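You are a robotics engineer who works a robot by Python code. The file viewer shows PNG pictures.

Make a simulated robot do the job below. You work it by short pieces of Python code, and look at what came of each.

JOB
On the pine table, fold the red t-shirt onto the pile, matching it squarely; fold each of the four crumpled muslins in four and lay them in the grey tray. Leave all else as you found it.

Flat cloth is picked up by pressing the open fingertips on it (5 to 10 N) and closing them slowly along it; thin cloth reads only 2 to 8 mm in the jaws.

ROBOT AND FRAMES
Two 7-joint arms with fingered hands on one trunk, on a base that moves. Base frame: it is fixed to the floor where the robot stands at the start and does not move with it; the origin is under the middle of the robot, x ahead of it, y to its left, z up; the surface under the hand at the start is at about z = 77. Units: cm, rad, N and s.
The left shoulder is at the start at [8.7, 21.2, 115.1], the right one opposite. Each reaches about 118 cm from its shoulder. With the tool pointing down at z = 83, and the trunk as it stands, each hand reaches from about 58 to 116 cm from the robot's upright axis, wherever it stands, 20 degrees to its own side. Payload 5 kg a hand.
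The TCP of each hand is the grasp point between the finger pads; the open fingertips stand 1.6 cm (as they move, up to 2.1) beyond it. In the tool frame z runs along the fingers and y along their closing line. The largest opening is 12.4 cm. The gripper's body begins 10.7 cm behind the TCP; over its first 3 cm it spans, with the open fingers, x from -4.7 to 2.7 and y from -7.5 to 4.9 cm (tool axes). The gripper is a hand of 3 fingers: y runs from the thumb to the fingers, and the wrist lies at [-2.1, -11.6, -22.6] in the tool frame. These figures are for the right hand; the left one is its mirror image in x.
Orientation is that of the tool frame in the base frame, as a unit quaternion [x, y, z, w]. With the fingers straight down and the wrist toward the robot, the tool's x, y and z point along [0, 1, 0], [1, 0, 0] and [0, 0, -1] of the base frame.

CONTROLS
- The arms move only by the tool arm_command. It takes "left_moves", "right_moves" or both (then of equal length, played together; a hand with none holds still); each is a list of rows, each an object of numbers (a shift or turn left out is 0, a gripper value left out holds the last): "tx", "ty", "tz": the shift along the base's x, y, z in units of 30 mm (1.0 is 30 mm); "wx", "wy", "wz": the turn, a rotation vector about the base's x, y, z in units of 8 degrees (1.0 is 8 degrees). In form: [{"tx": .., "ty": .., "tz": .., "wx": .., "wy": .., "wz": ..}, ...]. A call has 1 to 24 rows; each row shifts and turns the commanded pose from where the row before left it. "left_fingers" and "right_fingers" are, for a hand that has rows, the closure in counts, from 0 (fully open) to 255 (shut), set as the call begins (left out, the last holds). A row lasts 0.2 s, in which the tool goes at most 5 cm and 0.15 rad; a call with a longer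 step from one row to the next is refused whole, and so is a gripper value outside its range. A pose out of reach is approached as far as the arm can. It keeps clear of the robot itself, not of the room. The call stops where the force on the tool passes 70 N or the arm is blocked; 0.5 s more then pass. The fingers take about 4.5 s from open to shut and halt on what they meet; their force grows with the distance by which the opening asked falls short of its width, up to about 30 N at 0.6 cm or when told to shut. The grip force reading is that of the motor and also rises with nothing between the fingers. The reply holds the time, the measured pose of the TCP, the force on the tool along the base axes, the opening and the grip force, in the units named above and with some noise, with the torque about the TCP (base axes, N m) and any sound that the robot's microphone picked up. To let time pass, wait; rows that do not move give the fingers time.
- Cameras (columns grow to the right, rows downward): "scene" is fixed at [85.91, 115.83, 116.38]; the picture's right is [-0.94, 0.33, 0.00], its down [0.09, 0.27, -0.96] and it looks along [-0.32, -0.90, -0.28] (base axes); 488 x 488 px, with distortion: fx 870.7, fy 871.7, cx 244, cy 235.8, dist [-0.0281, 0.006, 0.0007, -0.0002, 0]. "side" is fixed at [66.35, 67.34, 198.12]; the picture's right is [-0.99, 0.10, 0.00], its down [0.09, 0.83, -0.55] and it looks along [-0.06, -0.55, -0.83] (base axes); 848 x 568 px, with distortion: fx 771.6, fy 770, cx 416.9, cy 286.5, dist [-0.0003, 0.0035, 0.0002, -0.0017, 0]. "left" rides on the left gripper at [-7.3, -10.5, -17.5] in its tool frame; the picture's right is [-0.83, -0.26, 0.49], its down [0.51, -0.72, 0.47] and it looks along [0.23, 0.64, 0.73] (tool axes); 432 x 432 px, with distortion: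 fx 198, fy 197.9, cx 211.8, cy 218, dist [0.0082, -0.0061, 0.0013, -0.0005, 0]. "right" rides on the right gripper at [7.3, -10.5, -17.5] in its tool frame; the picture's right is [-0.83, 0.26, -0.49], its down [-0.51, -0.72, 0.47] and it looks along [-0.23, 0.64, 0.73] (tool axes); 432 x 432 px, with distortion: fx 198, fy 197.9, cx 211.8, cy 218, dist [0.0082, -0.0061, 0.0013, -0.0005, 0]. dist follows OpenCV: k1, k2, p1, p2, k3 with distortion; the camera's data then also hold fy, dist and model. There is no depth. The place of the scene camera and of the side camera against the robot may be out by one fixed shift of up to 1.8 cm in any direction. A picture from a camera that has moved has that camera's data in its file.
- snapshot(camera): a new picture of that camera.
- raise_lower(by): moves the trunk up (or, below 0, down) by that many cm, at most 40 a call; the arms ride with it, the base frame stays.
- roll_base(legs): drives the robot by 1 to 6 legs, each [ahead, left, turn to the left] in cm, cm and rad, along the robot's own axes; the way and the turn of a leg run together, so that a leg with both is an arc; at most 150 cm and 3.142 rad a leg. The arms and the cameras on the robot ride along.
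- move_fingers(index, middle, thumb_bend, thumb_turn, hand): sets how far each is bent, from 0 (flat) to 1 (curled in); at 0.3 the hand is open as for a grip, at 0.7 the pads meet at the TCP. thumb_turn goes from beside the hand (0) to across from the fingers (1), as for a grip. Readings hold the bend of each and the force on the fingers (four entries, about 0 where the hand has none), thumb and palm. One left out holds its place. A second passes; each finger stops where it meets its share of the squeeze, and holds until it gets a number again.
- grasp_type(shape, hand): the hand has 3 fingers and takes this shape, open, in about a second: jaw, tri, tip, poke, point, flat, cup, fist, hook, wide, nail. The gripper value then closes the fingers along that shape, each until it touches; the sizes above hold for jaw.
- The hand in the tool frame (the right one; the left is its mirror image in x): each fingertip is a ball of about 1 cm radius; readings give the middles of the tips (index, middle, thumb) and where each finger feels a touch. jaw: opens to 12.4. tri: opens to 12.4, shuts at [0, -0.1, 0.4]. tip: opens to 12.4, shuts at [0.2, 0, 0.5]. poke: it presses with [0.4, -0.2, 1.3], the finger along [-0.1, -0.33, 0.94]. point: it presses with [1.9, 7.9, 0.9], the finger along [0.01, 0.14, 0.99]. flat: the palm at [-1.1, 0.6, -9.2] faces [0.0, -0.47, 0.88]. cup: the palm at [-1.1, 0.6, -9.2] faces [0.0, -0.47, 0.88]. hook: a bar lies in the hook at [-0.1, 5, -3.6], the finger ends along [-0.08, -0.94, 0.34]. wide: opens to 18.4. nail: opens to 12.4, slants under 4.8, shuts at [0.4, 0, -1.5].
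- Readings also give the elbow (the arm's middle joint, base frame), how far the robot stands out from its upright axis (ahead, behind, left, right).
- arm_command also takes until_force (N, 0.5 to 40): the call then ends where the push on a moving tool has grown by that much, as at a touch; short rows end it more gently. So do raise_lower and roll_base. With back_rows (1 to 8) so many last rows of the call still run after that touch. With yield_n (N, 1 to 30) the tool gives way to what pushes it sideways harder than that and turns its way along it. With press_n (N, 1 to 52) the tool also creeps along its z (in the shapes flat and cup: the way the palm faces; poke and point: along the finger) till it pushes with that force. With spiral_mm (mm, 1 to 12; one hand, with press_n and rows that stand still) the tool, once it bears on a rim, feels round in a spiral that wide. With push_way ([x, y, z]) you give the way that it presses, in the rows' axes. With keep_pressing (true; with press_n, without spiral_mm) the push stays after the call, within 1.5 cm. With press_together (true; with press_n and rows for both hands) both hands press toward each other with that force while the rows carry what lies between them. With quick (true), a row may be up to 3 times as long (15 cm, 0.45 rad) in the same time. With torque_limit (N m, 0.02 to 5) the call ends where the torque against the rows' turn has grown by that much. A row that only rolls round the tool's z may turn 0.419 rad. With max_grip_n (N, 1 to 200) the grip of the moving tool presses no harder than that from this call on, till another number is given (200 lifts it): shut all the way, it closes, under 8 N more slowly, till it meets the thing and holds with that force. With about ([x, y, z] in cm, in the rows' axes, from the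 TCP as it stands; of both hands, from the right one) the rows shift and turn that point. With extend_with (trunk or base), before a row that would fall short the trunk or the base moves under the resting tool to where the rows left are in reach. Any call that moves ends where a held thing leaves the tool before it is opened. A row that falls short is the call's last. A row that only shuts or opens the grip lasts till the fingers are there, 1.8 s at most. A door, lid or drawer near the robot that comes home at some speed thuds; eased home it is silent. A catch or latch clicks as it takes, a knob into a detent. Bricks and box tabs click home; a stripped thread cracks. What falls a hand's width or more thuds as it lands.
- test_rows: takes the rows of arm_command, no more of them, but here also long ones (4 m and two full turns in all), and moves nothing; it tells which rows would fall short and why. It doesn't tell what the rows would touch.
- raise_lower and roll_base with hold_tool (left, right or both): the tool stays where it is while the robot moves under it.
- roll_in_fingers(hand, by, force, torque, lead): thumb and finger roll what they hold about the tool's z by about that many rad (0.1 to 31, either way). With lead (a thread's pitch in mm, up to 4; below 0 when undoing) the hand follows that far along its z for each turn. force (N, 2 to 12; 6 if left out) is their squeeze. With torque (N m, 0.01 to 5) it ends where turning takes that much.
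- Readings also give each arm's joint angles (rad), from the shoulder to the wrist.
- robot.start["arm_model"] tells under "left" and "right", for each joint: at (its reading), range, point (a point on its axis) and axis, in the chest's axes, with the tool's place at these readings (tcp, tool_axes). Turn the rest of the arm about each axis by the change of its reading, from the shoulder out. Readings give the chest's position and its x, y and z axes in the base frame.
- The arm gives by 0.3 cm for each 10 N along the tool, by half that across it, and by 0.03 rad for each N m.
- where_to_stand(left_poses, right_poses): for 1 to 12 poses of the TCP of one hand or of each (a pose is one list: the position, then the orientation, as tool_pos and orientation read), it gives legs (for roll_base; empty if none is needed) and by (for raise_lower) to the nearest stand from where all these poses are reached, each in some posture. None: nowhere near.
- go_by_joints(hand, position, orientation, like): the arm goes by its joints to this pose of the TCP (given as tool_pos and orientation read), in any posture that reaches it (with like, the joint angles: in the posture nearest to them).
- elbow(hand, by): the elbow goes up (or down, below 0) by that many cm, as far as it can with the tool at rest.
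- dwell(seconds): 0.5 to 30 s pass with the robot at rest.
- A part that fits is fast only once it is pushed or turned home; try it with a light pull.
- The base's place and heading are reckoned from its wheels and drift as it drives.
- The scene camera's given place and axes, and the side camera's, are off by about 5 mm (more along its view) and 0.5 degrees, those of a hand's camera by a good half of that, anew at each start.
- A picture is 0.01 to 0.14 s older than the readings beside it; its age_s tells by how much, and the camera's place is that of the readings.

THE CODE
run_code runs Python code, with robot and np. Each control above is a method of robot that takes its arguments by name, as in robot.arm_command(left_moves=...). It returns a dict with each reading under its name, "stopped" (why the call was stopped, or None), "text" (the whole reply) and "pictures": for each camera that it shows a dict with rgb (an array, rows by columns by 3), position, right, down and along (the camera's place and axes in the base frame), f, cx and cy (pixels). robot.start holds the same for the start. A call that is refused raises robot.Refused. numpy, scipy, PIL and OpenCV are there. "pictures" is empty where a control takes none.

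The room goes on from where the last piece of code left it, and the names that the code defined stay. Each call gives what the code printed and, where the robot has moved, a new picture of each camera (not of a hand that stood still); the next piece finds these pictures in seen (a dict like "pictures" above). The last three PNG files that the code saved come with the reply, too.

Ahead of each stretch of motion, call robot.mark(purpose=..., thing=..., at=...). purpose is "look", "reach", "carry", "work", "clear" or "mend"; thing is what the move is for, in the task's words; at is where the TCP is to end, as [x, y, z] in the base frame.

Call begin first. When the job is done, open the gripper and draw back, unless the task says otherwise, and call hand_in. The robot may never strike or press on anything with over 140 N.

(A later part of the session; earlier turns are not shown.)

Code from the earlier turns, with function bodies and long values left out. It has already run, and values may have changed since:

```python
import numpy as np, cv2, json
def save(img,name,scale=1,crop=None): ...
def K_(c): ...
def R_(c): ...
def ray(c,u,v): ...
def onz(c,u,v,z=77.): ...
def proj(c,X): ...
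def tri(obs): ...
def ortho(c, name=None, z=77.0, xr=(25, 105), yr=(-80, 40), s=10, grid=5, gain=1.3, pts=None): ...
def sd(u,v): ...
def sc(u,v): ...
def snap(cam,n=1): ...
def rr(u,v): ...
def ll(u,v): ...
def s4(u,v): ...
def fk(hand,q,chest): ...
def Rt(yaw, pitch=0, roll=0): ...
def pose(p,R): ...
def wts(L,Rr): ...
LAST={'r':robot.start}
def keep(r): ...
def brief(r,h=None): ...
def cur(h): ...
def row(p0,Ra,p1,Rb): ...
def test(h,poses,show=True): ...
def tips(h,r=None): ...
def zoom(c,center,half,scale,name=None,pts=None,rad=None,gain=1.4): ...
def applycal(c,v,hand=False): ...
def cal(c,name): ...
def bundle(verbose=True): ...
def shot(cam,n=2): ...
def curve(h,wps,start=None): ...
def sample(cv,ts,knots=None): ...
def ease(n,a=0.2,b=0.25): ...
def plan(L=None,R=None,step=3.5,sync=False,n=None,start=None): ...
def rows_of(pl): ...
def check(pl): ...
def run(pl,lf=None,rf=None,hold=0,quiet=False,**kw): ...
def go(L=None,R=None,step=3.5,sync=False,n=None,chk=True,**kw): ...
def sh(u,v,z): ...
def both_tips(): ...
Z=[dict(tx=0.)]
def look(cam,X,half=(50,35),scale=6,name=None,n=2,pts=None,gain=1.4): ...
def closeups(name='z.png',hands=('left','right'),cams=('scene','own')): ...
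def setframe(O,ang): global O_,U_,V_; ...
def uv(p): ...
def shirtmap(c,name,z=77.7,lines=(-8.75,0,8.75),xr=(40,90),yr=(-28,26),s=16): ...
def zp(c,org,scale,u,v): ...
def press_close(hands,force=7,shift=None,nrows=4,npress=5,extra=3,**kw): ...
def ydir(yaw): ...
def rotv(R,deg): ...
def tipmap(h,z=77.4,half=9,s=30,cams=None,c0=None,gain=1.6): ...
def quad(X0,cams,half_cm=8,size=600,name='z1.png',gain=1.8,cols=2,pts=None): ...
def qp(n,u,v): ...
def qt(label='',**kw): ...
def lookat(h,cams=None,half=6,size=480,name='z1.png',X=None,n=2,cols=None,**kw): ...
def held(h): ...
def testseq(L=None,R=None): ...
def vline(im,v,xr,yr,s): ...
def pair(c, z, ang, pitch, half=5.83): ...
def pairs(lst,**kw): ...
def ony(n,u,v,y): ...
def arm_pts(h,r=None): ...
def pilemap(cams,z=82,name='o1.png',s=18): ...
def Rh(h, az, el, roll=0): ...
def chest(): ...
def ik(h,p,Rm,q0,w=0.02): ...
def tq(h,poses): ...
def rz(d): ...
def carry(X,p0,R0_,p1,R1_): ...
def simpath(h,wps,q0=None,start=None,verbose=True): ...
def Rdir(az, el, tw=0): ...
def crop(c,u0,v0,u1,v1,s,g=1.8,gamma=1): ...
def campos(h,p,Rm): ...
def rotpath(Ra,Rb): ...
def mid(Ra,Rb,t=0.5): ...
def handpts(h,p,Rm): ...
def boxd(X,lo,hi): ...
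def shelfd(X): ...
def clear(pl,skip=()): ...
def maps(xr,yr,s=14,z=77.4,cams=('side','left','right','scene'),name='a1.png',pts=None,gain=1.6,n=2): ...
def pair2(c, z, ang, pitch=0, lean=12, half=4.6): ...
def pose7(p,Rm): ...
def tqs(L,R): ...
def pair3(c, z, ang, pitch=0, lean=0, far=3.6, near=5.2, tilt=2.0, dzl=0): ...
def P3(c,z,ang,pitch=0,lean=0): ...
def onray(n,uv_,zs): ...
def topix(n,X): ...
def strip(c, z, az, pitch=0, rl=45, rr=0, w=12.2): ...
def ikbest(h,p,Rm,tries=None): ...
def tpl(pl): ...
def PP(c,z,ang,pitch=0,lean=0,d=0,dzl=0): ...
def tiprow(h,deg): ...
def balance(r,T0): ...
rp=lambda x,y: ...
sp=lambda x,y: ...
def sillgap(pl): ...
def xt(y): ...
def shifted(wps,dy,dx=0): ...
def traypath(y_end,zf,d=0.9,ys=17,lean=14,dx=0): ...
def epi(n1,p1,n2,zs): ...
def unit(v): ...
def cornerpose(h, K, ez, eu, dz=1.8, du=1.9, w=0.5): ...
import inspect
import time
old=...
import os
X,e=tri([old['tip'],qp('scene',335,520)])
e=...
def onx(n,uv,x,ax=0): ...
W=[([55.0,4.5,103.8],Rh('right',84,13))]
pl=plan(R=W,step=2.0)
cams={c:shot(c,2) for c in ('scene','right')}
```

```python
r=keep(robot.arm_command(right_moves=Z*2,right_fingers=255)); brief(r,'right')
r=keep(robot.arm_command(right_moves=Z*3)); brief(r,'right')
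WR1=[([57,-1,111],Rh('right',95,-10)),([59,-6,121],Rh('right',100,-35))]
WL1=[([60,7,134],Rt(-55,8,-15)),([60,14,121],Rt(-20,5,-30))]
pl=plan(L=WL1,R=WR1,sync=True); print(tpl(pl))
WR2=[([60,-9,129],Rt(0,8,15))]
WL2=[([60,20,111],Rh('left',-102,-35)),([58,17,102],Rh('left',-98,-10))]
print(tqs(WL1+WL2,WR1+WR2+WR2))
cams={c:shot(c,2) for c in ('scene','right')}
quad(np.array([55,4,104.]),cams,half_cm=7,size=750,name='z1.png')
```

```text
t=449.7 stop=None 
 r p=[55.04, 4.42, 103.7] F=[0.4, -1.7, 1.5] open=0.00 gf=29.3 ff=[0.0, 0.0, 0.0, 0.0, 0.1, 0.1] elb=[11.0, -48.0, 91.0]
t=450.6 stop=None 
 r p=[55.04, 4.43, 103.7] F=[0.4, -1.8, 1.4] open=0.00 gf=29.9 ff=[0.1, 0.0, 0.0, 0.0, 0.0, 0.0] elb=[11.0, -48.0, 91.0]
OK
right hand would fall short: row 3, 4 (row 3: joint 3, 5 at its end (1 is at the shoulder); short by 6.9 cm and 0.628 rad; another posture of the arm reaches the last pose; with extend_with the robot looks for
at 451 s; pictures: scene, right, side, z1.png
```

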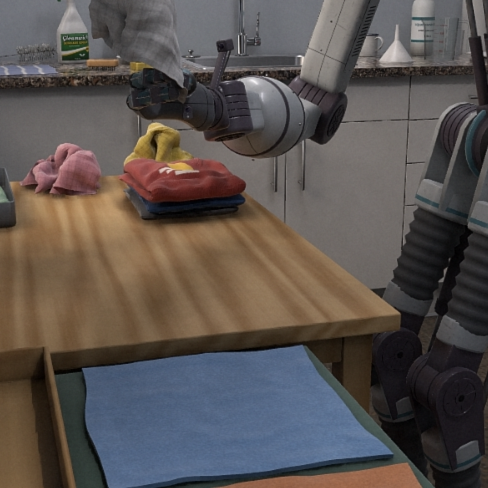

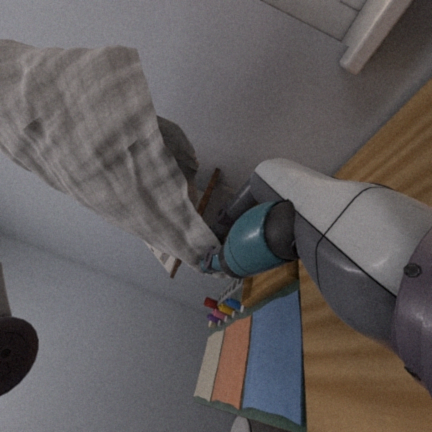

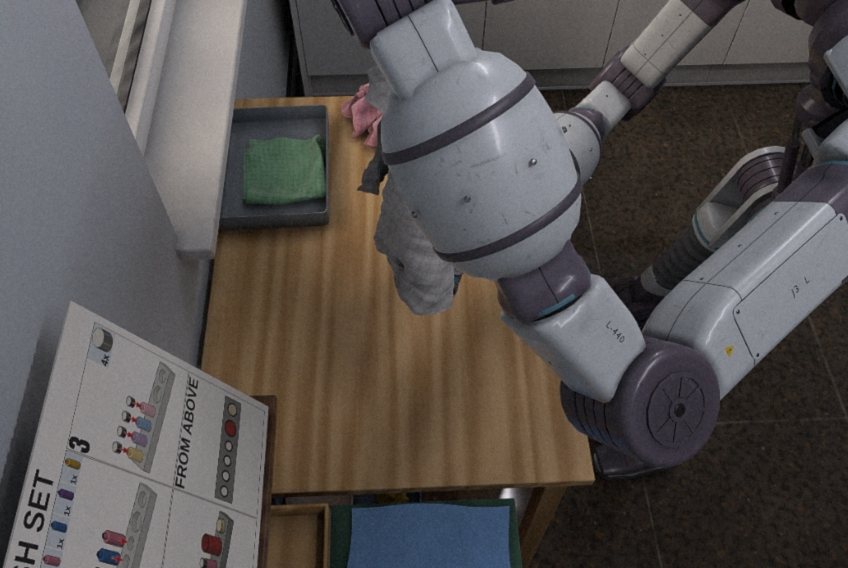

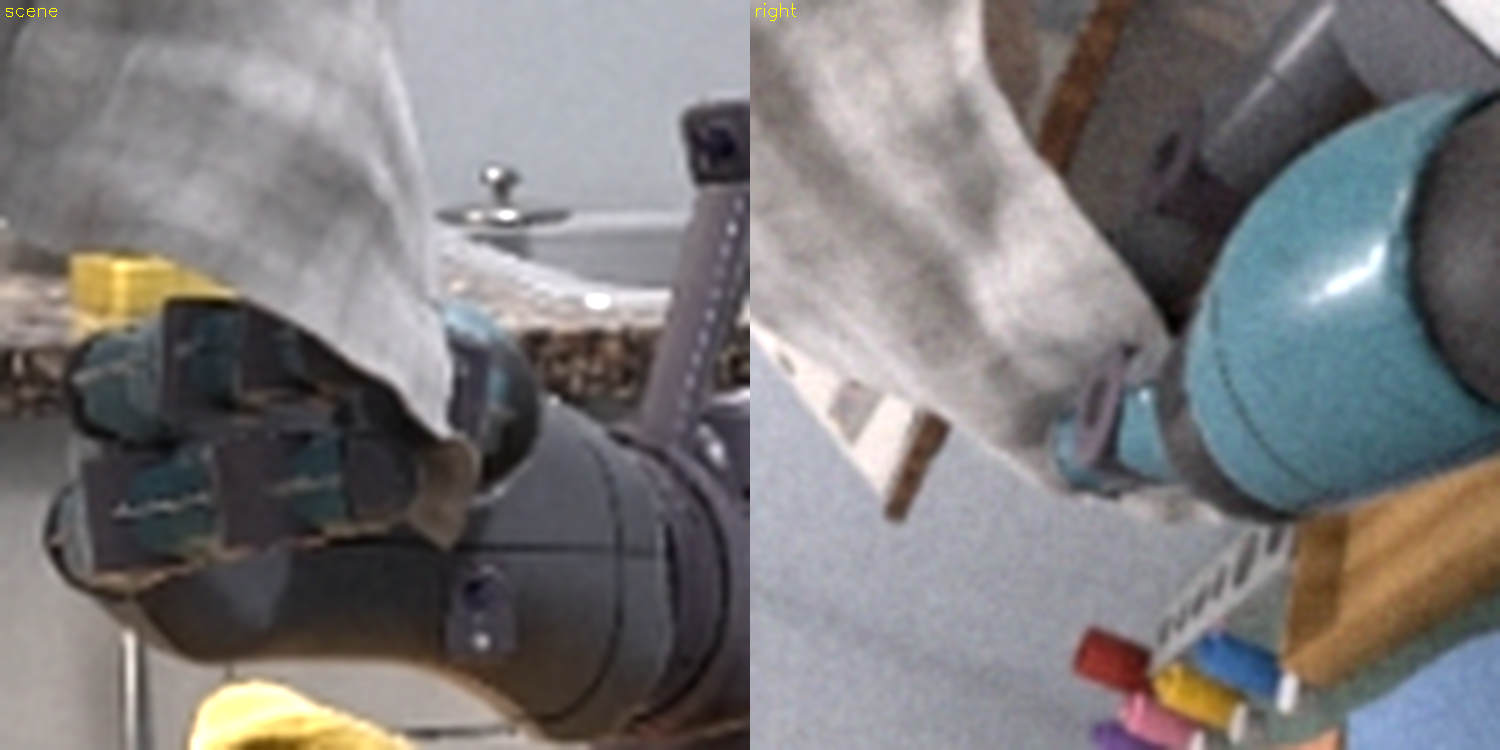

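```python
r=LAST['r']; print([k for k in r if 'joint' in k]); print(r['right_joints'] if 'right_joints' in r else '')
for name,W in {
 'a':[([57,-1,111],Rh('right',95,-10)),([59,-6,121],Rh('right',100,-35)),([60,-9,129],Rt(0,8,15))],
 'b':[([58,-3,111],Rh('right',90,-10)),([62,-12,121],Rt(0,20,55)),([62,-12,129],Rt(0,20,20))],
 'c':[([58,-3,111],Rh('right',85,-10)),([62,-12,121],Rt(-10,15,55)),([62,-12,129],Rt(0,20,20))],
 'd':[([57,-3,111],Rh('right',105,-5)),([58,-12,121],Rh('right',110,-35)),([60,-12,129],Rt(0,-10,20)),([60,-12,129],Rt(0,5,15))],
 'e':[([60,-6,111],Rh('right',105,-5)),([60,-14,118],Rh('right',115,-35)),([60,-14,125],Rt(0,-20,20)),([60,-12,129],Rt(0,5,15))],
}.items():
    print(name,tq('right',W))
```

```text
['left_joint angles', 'right_joint angles', "right joints allow a turn about the tool's z of"]

a right hand would fall short: row 3 (row 3: joint 3, 5 at its end (1 is at the shoulder); short by 6.9 cm and 0.628 rad; another posture of the arm reaches the last pose; with extend_with the robot looks for a place from which the 
b right hand would fall short: row 3 (row 3: joint 3, 5 at its end (1 is at the shoulder); short by 6.2 cm and 0.471 rad; another posture of the arm reaches the last pose; with extend_with the robot looks for a place from which the 
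c right hand would fall short: row 3 (row 3: joint 3, 5 at its end (1 is at the shoulder); short by 8.1 cm and 0.593 rad; another posture of the arm reaches the last pose; with extend_with the robot looks for a place from which the 
d OK
e OK
at 451 s; pictures: scene, side
```

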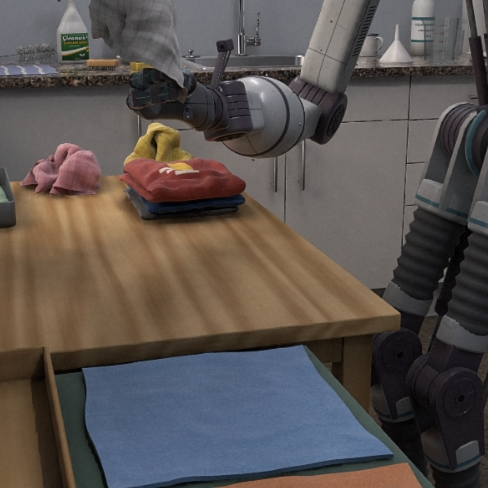

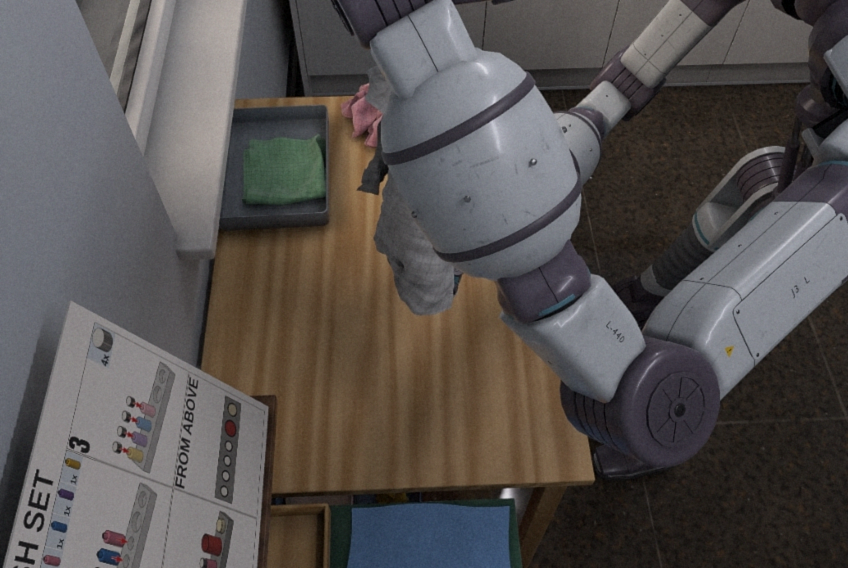

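```python
WR1=[([57,-3,111],Rh('right',105,-5)),([58,-10,121],Rh('right',110,-35))]
WL1=[([60,6,134],Rt(-55,8,-15)),([60,12,121],Rt(-20,5,-30))]
WR2=[([59,-10,126],Rt(0,-12,25)),([60,-9,129],Rt(0,0,8))]
WL2=[([60,19,111],Rh('left',-102,-35)),([58,17,101],Rh('left',-98,-10))]
t=tqs(WL1+WL2,WR1+WR2); print(t)
pl=plan(L=WL1,R=WR1,sync=True); print(tpl(pl))
if t=='OK':
    robot.mark(purpose='work',thing='white muslin',at=[60,-9,129])
    r=run(pl)
    r=keep(robot.arm_command(left_moves=Z*2,left_fingers=175)); brief(r,'left')
    r=go(L=WL2,R=WR2,sync=True,hold=3)
    time.sleep(1)
    cams={c:shot(c,2) for c in ('scene','side','left','right')}
    quad(np.array([60,-6,105.]),cams,half_cm=25,size=800)
```

```text
OK
OK
t=454.5 stop=None 
 l p=[60.0, 12.08, 121.02] F=[0.0, 0.9, -0.2] open=0.00 gf=30.2 ff=[0.1, 0.0, 0.0, 0.0, 0.0, 0.1] elb=[18.0, 53.0, 124.0] 
 r p=[57.91, -9.97, 121.02] F=[-0.7, -0.6, 0.9] open=0.00 gf=29.9 ff=[0.0, 0.0, 0.0, 0.1, 0.0, 0.0] elb=[33.0, -68.0, 148.0]
t=456.0 stop=None 
 l p=[60.0, 12.08, 121.03] F=[0.0, 0.7, 0.0] open=3.80 gf=0.1 ff=[0.0, 0.0, 0.0, 0.0, 0.0, 0.1] elb=[18.0, 53.0, 124.0]
t=460.4 stop=None 
 l p=[57.92, 17.04, 100.97] F=[0.1, 0.8, -0.3] open=3.80 gf=0.2 ff=[0.0, 0.0, 0.0, 0.0, 0.1, 0.0] elb=[7.0, 49.0, 110.0] 
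 r p=[60.12, -9.06, 128.98] F=[-1.1, -0.1, -0.1] open=0.00 gf=29.9 ff=[0.0, 0.0, 0.0, 0.1, 0.1, 0.0] elb=[33.0, -52.0, 167.0]
at 463 s; pictures: scene, right, left, side, z1.png
```

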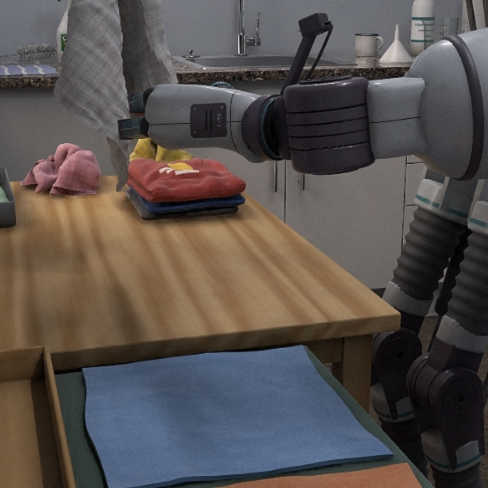

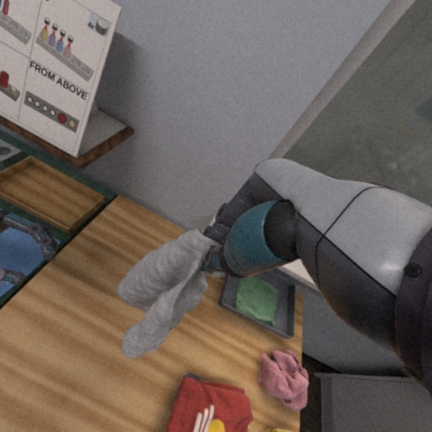

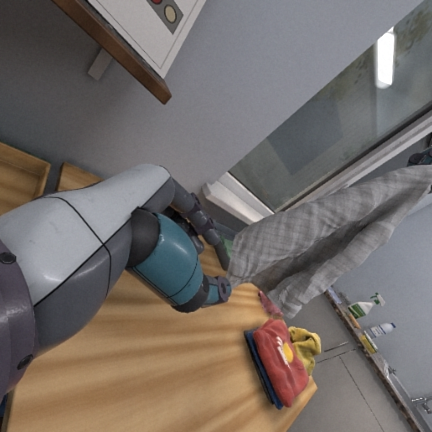

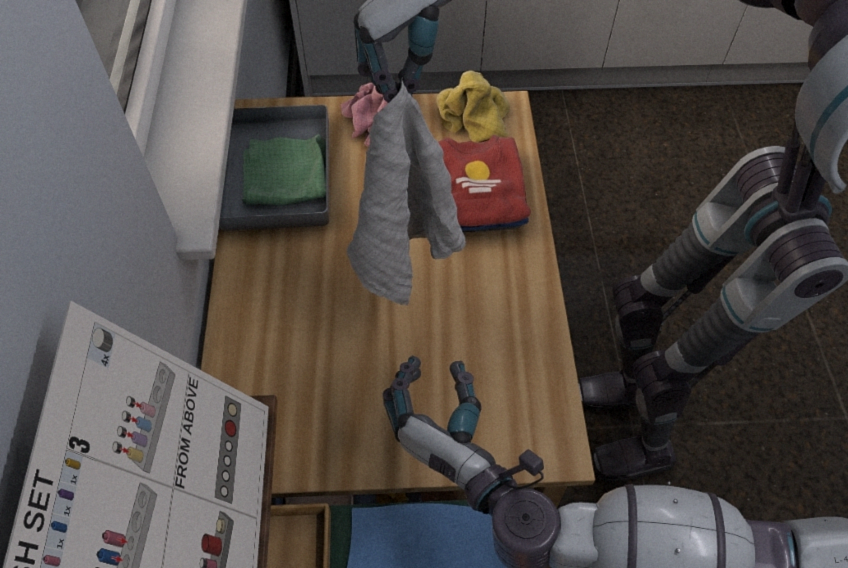

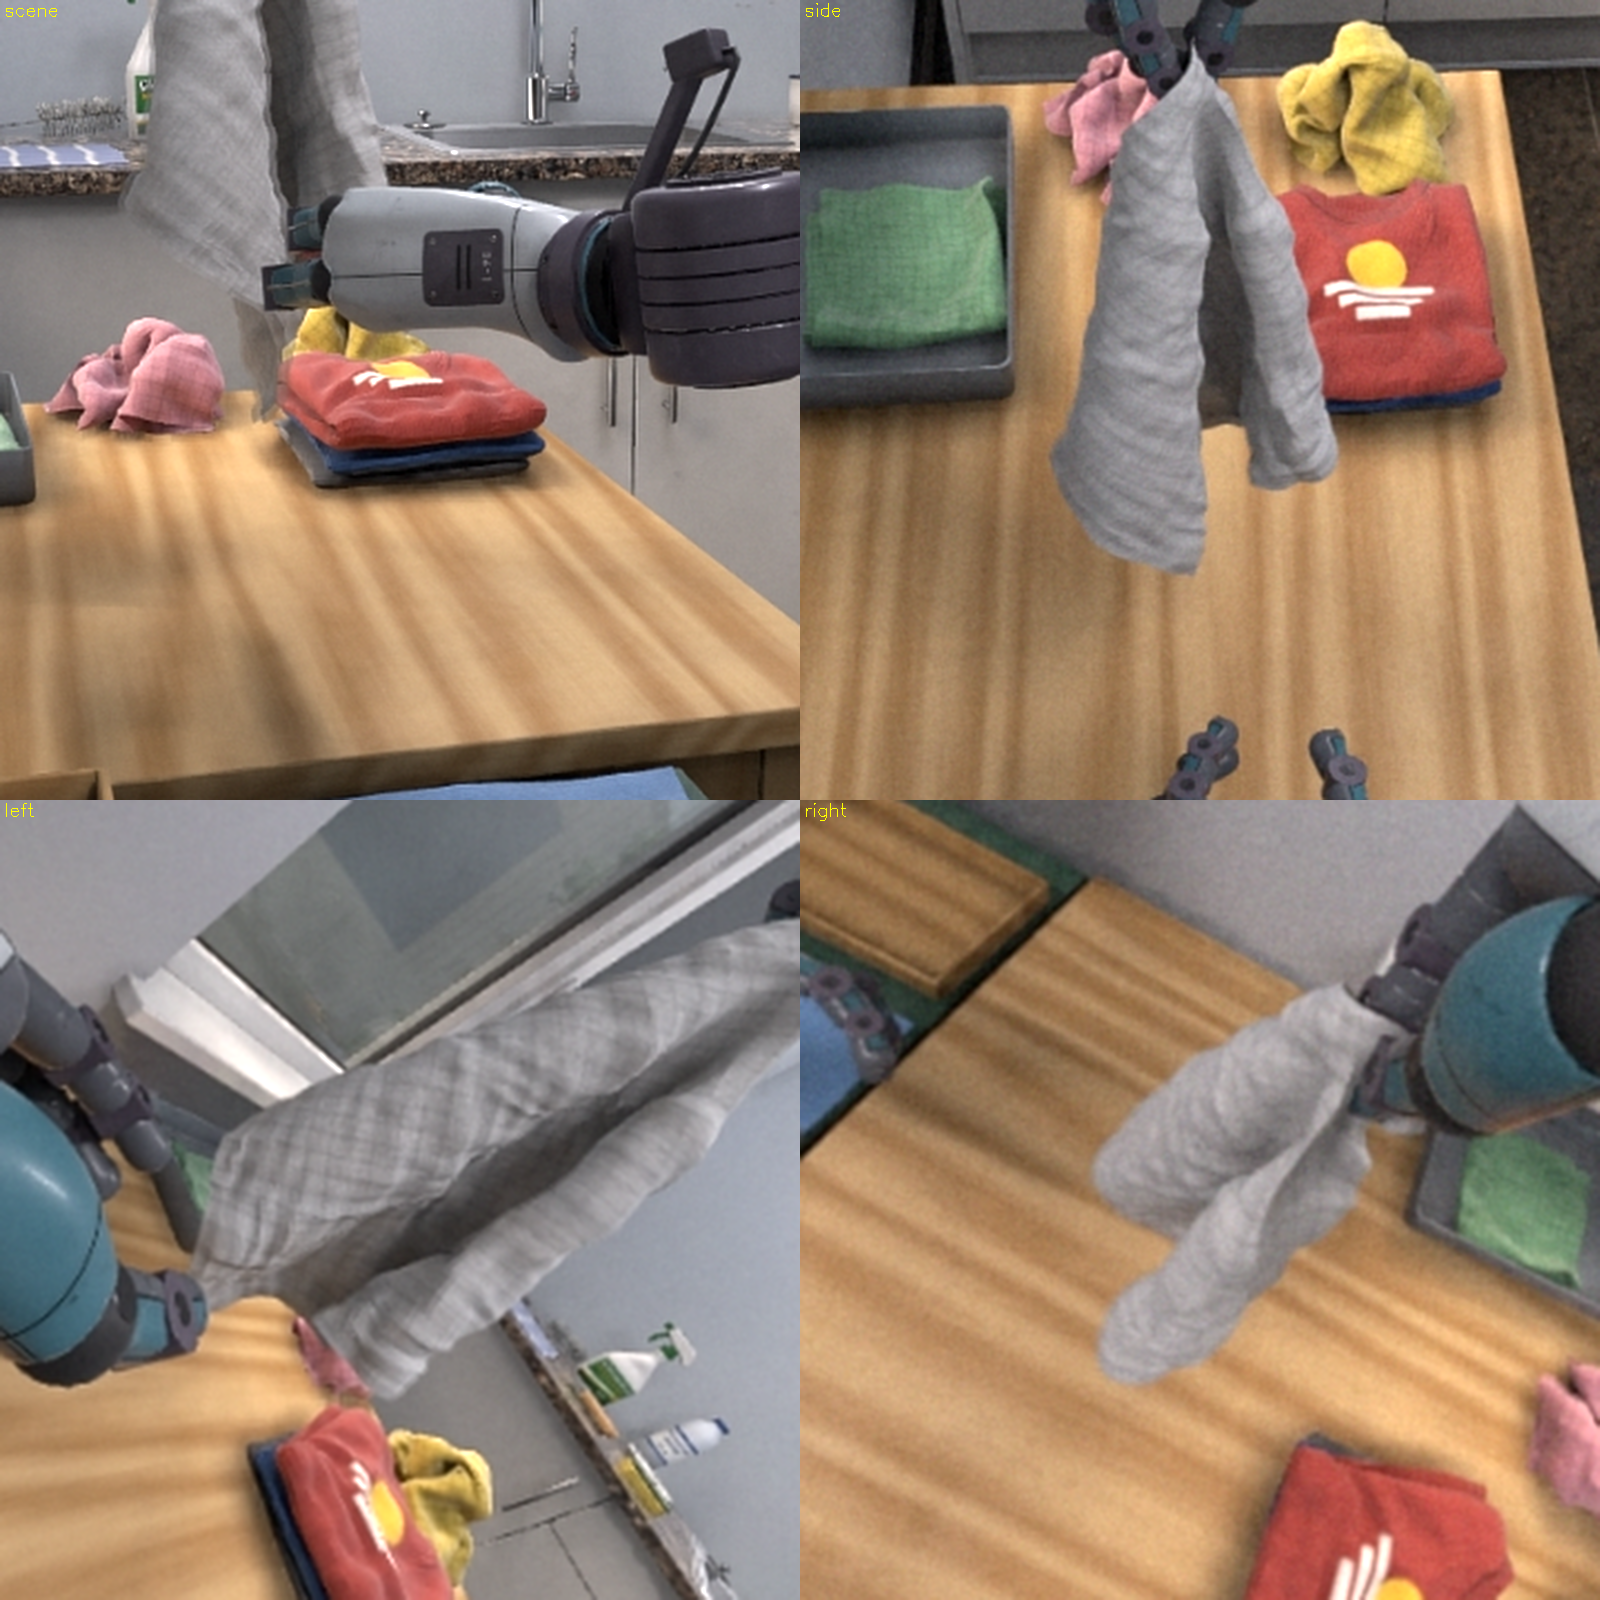

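```python
time.sleep(2.5)
cams={c:shot(c,3) for c in ('scene','side','left','right')}
quad(np.array([61,-3,100.]),cams,half_cm=12,size=800)
```

```text
at 466 s; pictures: z1.png
```

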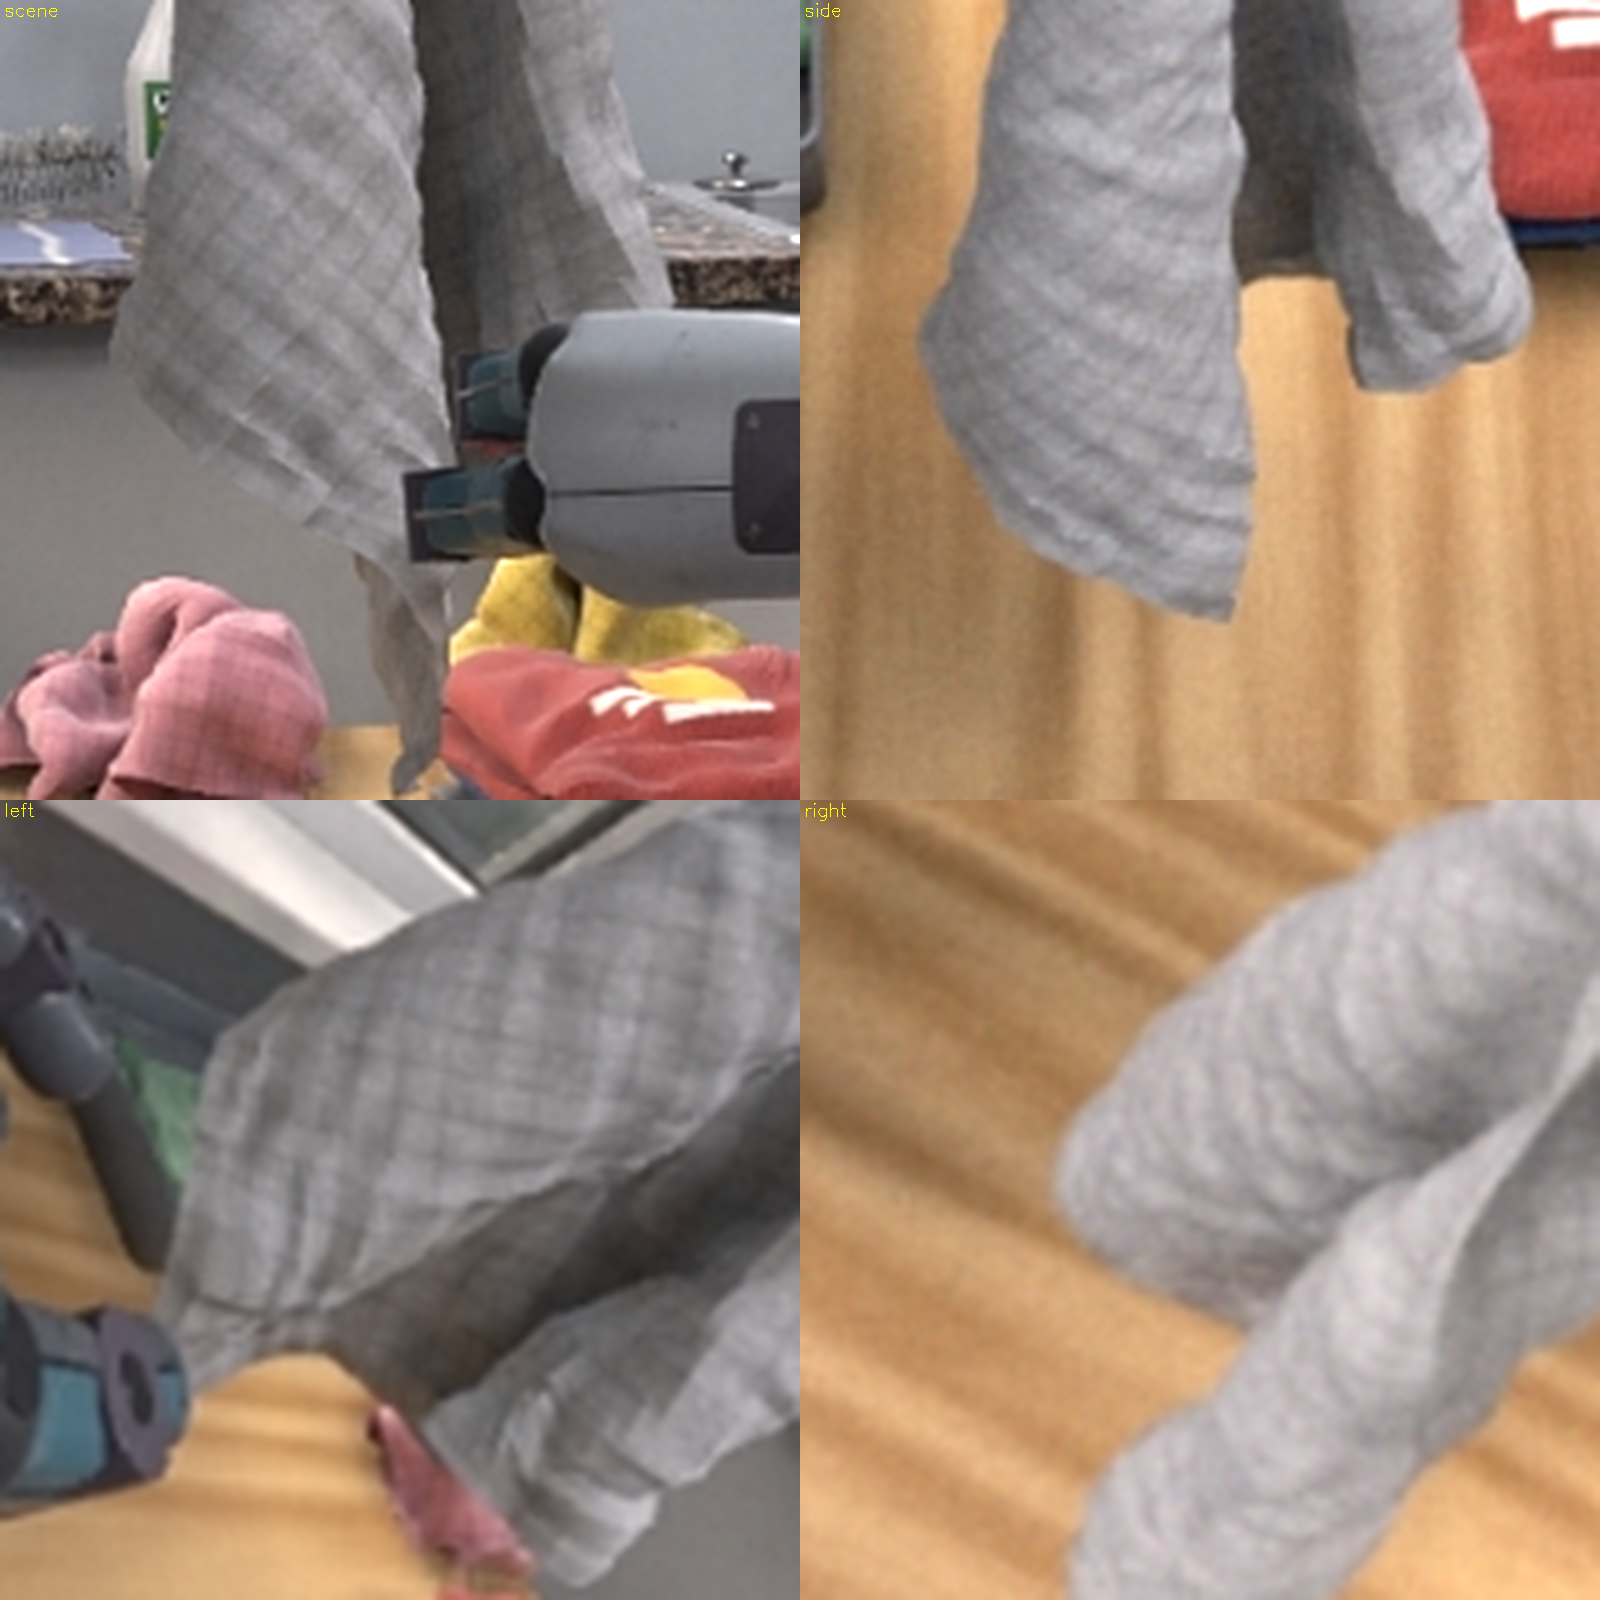

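```python
G=cur('right')[0]
K=qt('corner',scene=(443,650),side=(1230,620)); print(np.linalg.norm(K-G))
print(epi('side',(1230,620),'scene',[90,92,94,96,98])); print(epi('side',(1230,620),'left',[90,92,94,96,98]))
F1=qt('fold',scene=(112,365),side=(920,345),left=(218,1035)); print(np.linalg.norm(F1-G))
F2=qt('e1',scene=(305,523),side=(1095,572)); print(np.linalg.norm(F2-G))
F3=qt('e2',scene=(205,462),side=(1003,525)); print(np.linalg.norm(F3-G))
print(epi('side',(1255,470),'scene',[96,98,100,102,104])); print(epi('side',(1255,470),'left',[96,98,100,102,104]))
print(epi('side',(1245,160),'scene',[104,106,108,110,112])); print(epi('side',(1245,160),'left',[104,106,108,110,112]))
print(epi('scene',(400,795),'side',[84,84.5,85,85.5,86]))
quad(np.array([60,-5,110.]),cams,half_cm=22,size=850,name='z2.png',pts=np.array([K,F1,F2,F3,G]))
```

```text
corner [60.71  0.3  93.14] [0.07 0.07]
37.04677178918561
[([60.5, -1.7, 90.0], [442.0, 741.0]), ([60.6, -0.4, 92.0], [446.0, 684.0]), ([60.7, 0.9, 94.0], [450.0, 626.0]), ([60.8, 2.1, 96.0], [454.0, 566.0]), ([60.9, 3.4, 98.0], [458.0, 504.0])]
[([60.5, -1.7, 90.0], [134.0, 1380.0]), ([60.6, -0.4, 92.0], [160.0, 1346.0]), ([60.7, 0.9, 94.0], [188.0, 1309.0]), ([60.8, 2.1, 96.0], [218.0, 1269.0]), ([60.9, 3.4, 98.0], [252.0, 1226.0])]
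fold [69.47 -5.22 99.36] [1.91 1.12 2.79]
31.29716440829743
e1 [64.76  0.75 97.21] [0.07 0.07]
33.57228916830069
e2 [ 6.740e+01 -4.000e-02  9.899e+01] [0.11 0.11]
32.15212123639745
[([59.5, -3.3, 96.0], [457.0, 535.0]), ([59.6, -1.9, 98.0], [461.0, 476.0]), ([59.7, -0.5, 100.0], [465.0, 415.0]), ([59.9, 0.8, 102.0], [469.0, 353.0]), ([60.0, 2.2, 104.0], [474.0, 288.0])]
[([59.5, -3.3, 96.0], [324.0, 1321.0]), ([59.6, -1.9, 98.0], [357.0, 1282.0]), ([59.7, -0.5, 100.0], [393.0, 1240.0]), ([59.9, 0.8, 102.0], [432.0, 1193.0]), ([60.0, 2.2, 104.0], [475.0, 1142.0])]
[([59.2, -9.0, 104.0], [419.0, 252.0]), ([59.3, -7.4, 106.0], [424.0, 191.0]), ([59.4, -5.8, 108.0], [428.0, 128.0]), ([59.6, -4.2, 110.0], [433.0, 63.0]), ([59.7, -2.6, 112.0], [438.0, -5.0])]
[([59.2, -9.0, 104.0], [614.0, 1217.0]), ([59.3, -7.4, 106.0], [656.0, 1174.0]), ([59.4, -5.8, 108.0], [702.0, 1126.0]), ([59.6, -4.2, 110.0], [752.0, 1074.0]), ([59.7, -2.6, 112.0], [808.0, 1016.0])]
[([58.1, -20.4, 84.0], [1250.0, 264.0]), ([58.5, -18.3, 84.5], [1243.0, 304.0]), ([58.9, -16.1, 85.0], [1237.0, 345.0]), ([59.3, -14.0, 85.5], [1230.0, 387.0]), ([59.8, -11.8, 86.0], [1224.0, 431.0])]
at 466 s; pictures: z2.png
```

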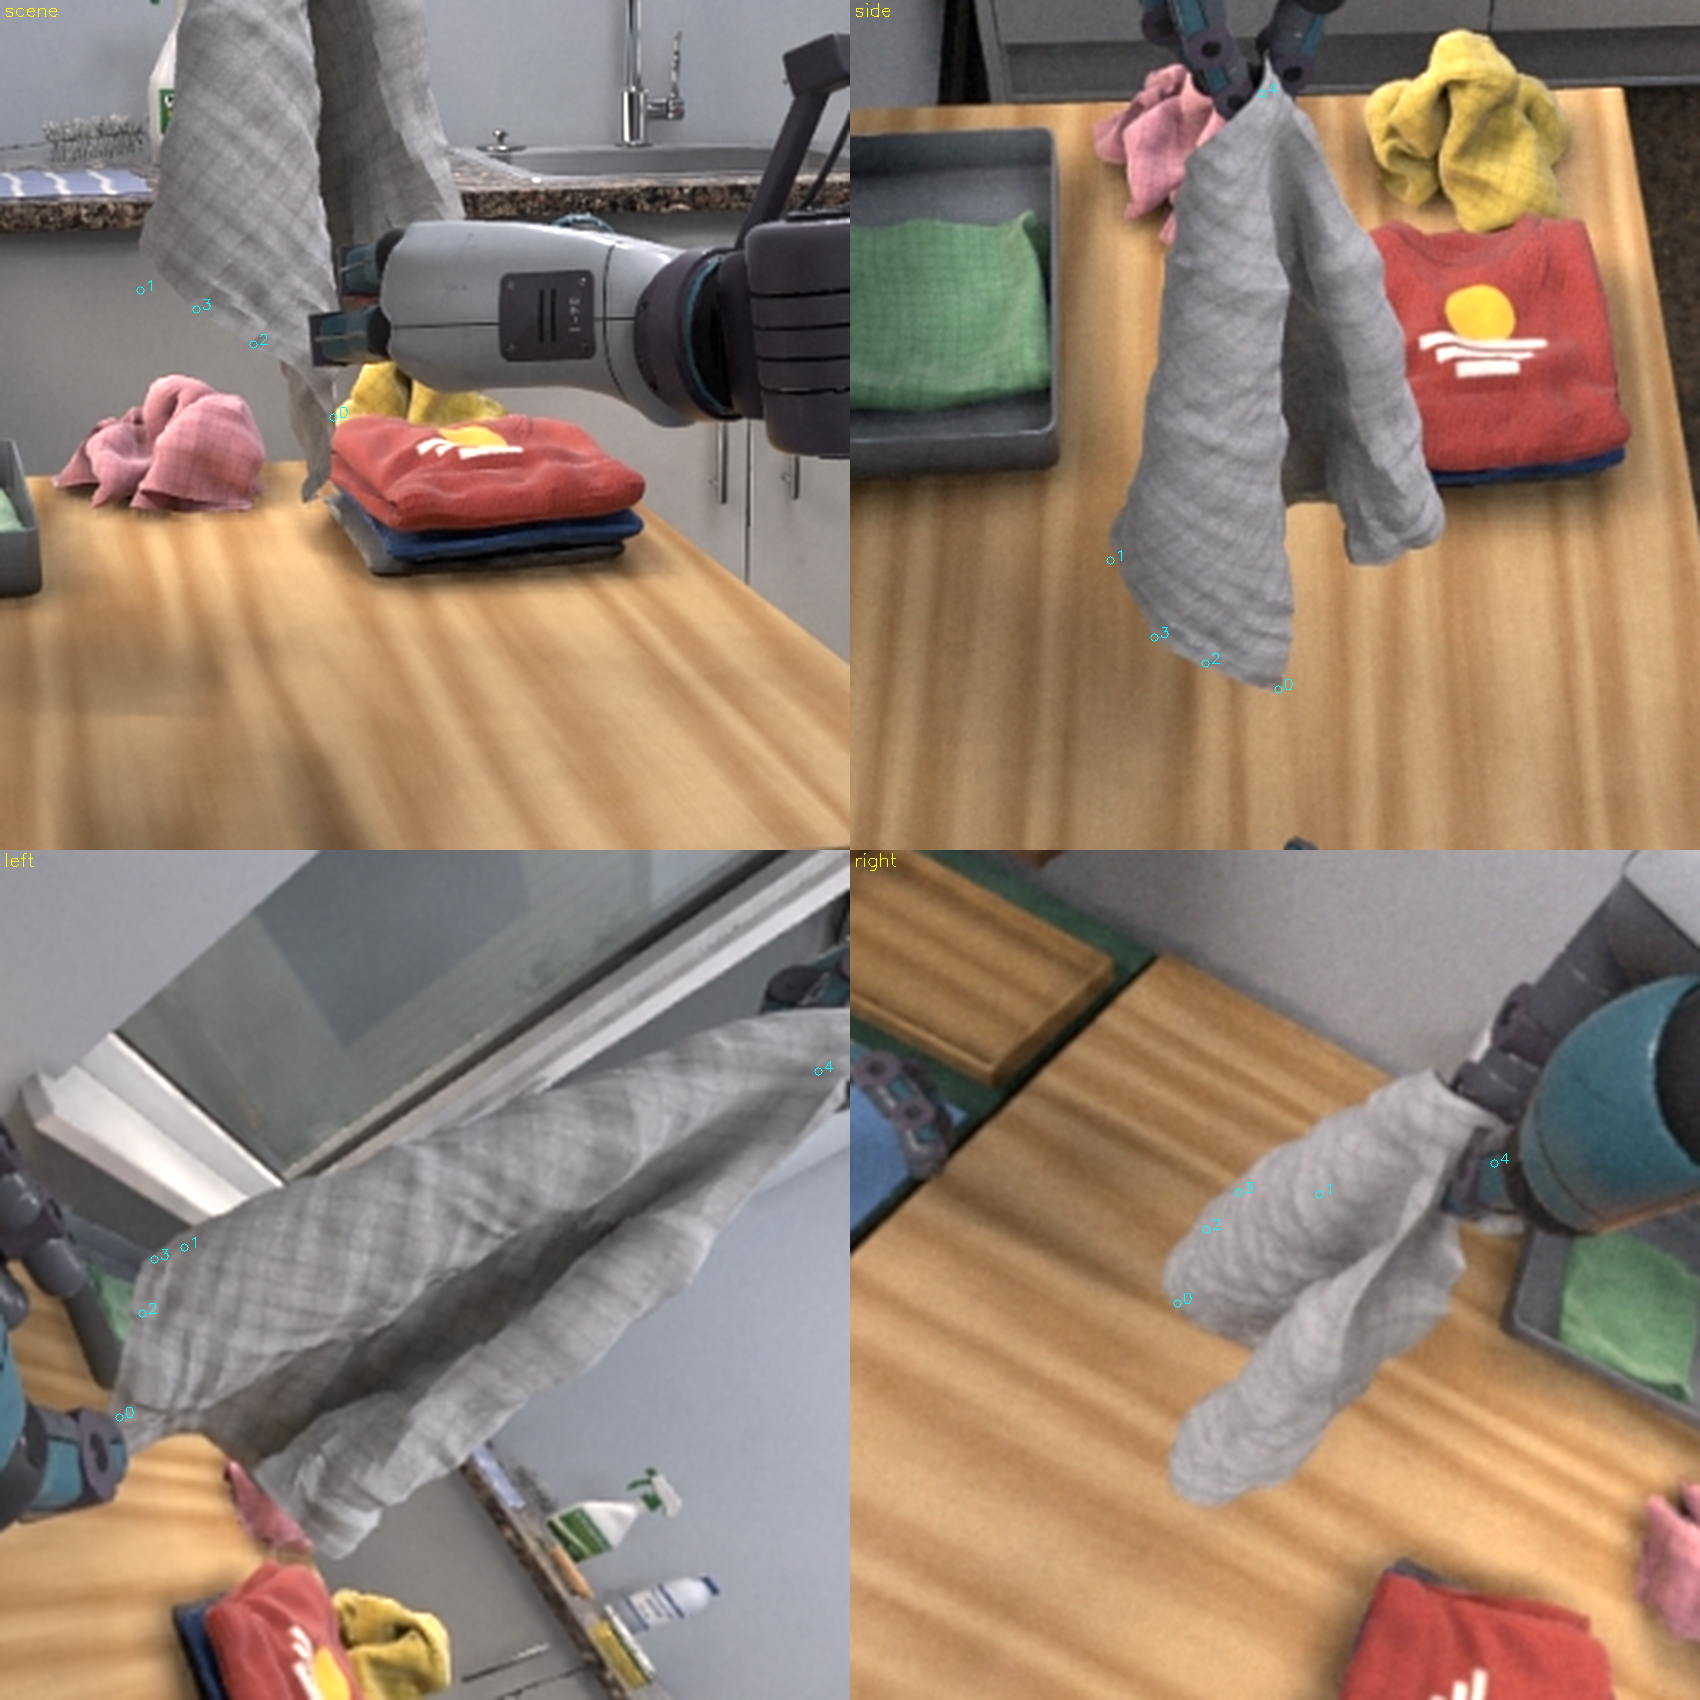

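```python
r=LAST['r']; print(r['right_joint angles'], r["right joints allow a turn about the tool's z of"])
print([j['range'] for j in robot.start['arm_model']['right']['joints']] if 'joints' in robot.start['arm_model']['right'] else robot.start['arm_model']['right'])
quad(np.array([61,-3,100.]),cams,half_cm=12,size=800,name='tmp.png'); 
F1=qt('fold',scene=(110,352),side=(920,345)); print(np.linalg.norm(F1-G)); os.remove('tmp.png')
for P in ([60,-9,129],[55,-15,131],[55,-20,131],[50,-15,131]):
  for yaw,pit,rol in ((130,0,0),(160,0,0),(160,-10,-10),(180,0,-10)):
    W=[(np.array([60,-9,129])*.5+np.array(P)*.5,Rt(yaw/2,pit/2,rol/2)),(P,Rt(yaw,pit,rol))]
    print(P,yaw,pit,rol,tq('right',W)[:110])
```

```text
[2.611, 0.478, -2.171, 2.101, 1.445, -0.934, 1.691] [2.269, -4.189]
{'at': [1.31877, 0.83811, -0.51749, 1.88391, 0.7655, -1.50919, 0.58102], 'range': [[-1.15192, 2.96706], [-0.40143, 2.56563], [-2.56563, 2.56563], [0.03491, 2.51327], [-2.86234, 2.86234], [-2.00713, 2.00713], [-3.00197, 3.00197]], 'point': [[2.0, -12.8, 0.0], [2.0, -21.17, 0.0], [11.3, -31.84, -2.39], [35.05, -55.55, -5.29], [42.77, -50.04, 5.78], [53.15, -33.71, 28.75], [58.31, -33.71, 26.86]], 'axis': [[0.0, -1.0, 0.0], [-0.2493, 0.0, -0.9684], [0.6478, -0.7434, -0.1668], [-0.5023, -0.5813, 0.6402], [0.3455, 0.5438, 0.7648], [0.1871, -0.8386, 0.5117], [0.9391, -0.0002, -0.3436]], 'slides': [False, False, False, False, False, False, False], 'tcp': [75.12, -31.56, 16.11], 'tool_axes': [[0.0018, 1.0, 0.0044], [0.8396, -0.004, 0.5432], [0.5432, 0.0027, -0.8396]]}
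fold [ 69.35  -4.9  101.69] [0.06 0.06]
29.107432040631814
[60, -9, 129] 130 0 0 OK
[60, -9, 129] 160 0 0 OK
[60, -9, 129] 160 -10 -10 OK
[60, -9, 129] 180 0 -10 OK
[55, -15, 131] 130 0 0 OK
[55, -15, 131] 160 0 0 OK
[55, -15, 131] 160 -10 -10 OK
[55, -15, 131] 180 0 -10 OK
[55, -20, 131] 130 0 0 OK
[55, -20, 131] 160 0 0 OK
[55, -20, 131] 160 -10 -10 OK
[55, -20, 131] 180 0 -10 OK
[50, -15, 131] 130 0 0 OK
[50, -15, 131] 160 0 0 OK
[50, -15, 131] 160 -10 -10 OK
[50, -15, 131] 180 0 -10 OK
at 466 s; pictures: scene, side
```

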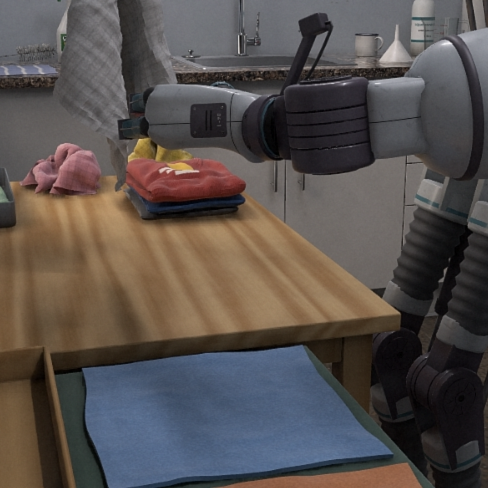

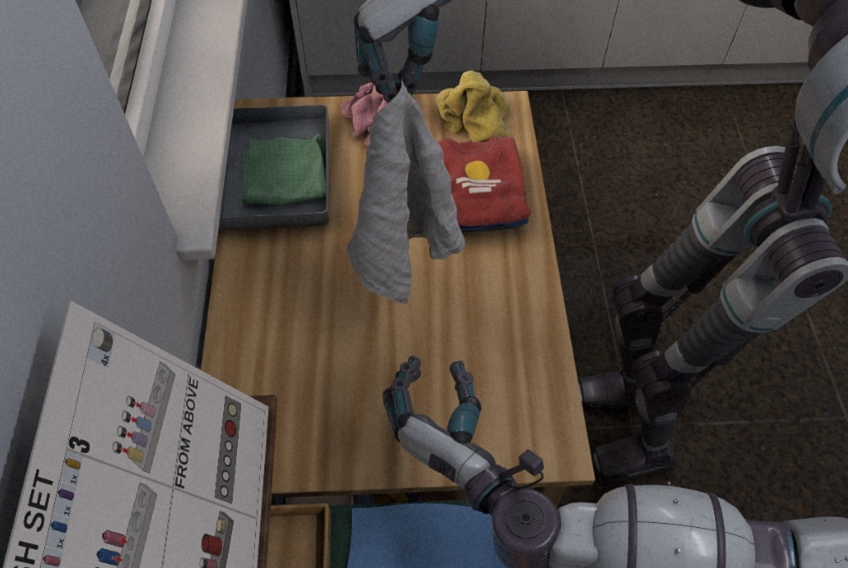

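```python
robot.mark(purpose='reach',thing='white muslin second corner',at=[56,-7,102])
WR=[([63,-8,129],Rt(78,0,8)),([66,-7,129],Rt(155,0,8))]
WL=[([58.2,14,102],Rh('left',-100,-12)),([58.5,8,103.5],Rh('left',-103,-15))]
pl=plan(L=WL,R=WR,sync=True); print(tpl(pl)); clear(pl)
r=run(pl,hold=3,lf=160)
time.sleep(2.5)
Cp=cur('right')[0]+rz(155)@(F1-G); print(Cp)
cams={c:shot(c,3) for c in ('scene','side','left','right')}
quad(Cp+[2,0,0],cams,half_cm=13,size=800,pts=np.array([Cp]))
```

```text
OK
left {}
right {}
t=472.1 stop=None 
 l p=[58.65, 7.88, 103.51] F=[-0.2, 1.1, -0.1] open=4.46 gf=0.0 ff=[0.0, 0.1, 0.0, 0.0, 0.0, 0.0] elb=[11.0, 49.0, 110.0] 
 r p=[66.08, -6.93, 129.05] F=[-0.9, 0.4, 0.4] open=0.00 gf=29.1 ff=[0.0, 0.1, 0.1, 0.0, 0.0, 0.1] elb=[49.0, -39.0, 145.0]
[ 55.95668716  -6.79947384 101.76      ]
at 473 s; pictures: scene, right, left, side, z1.png
```

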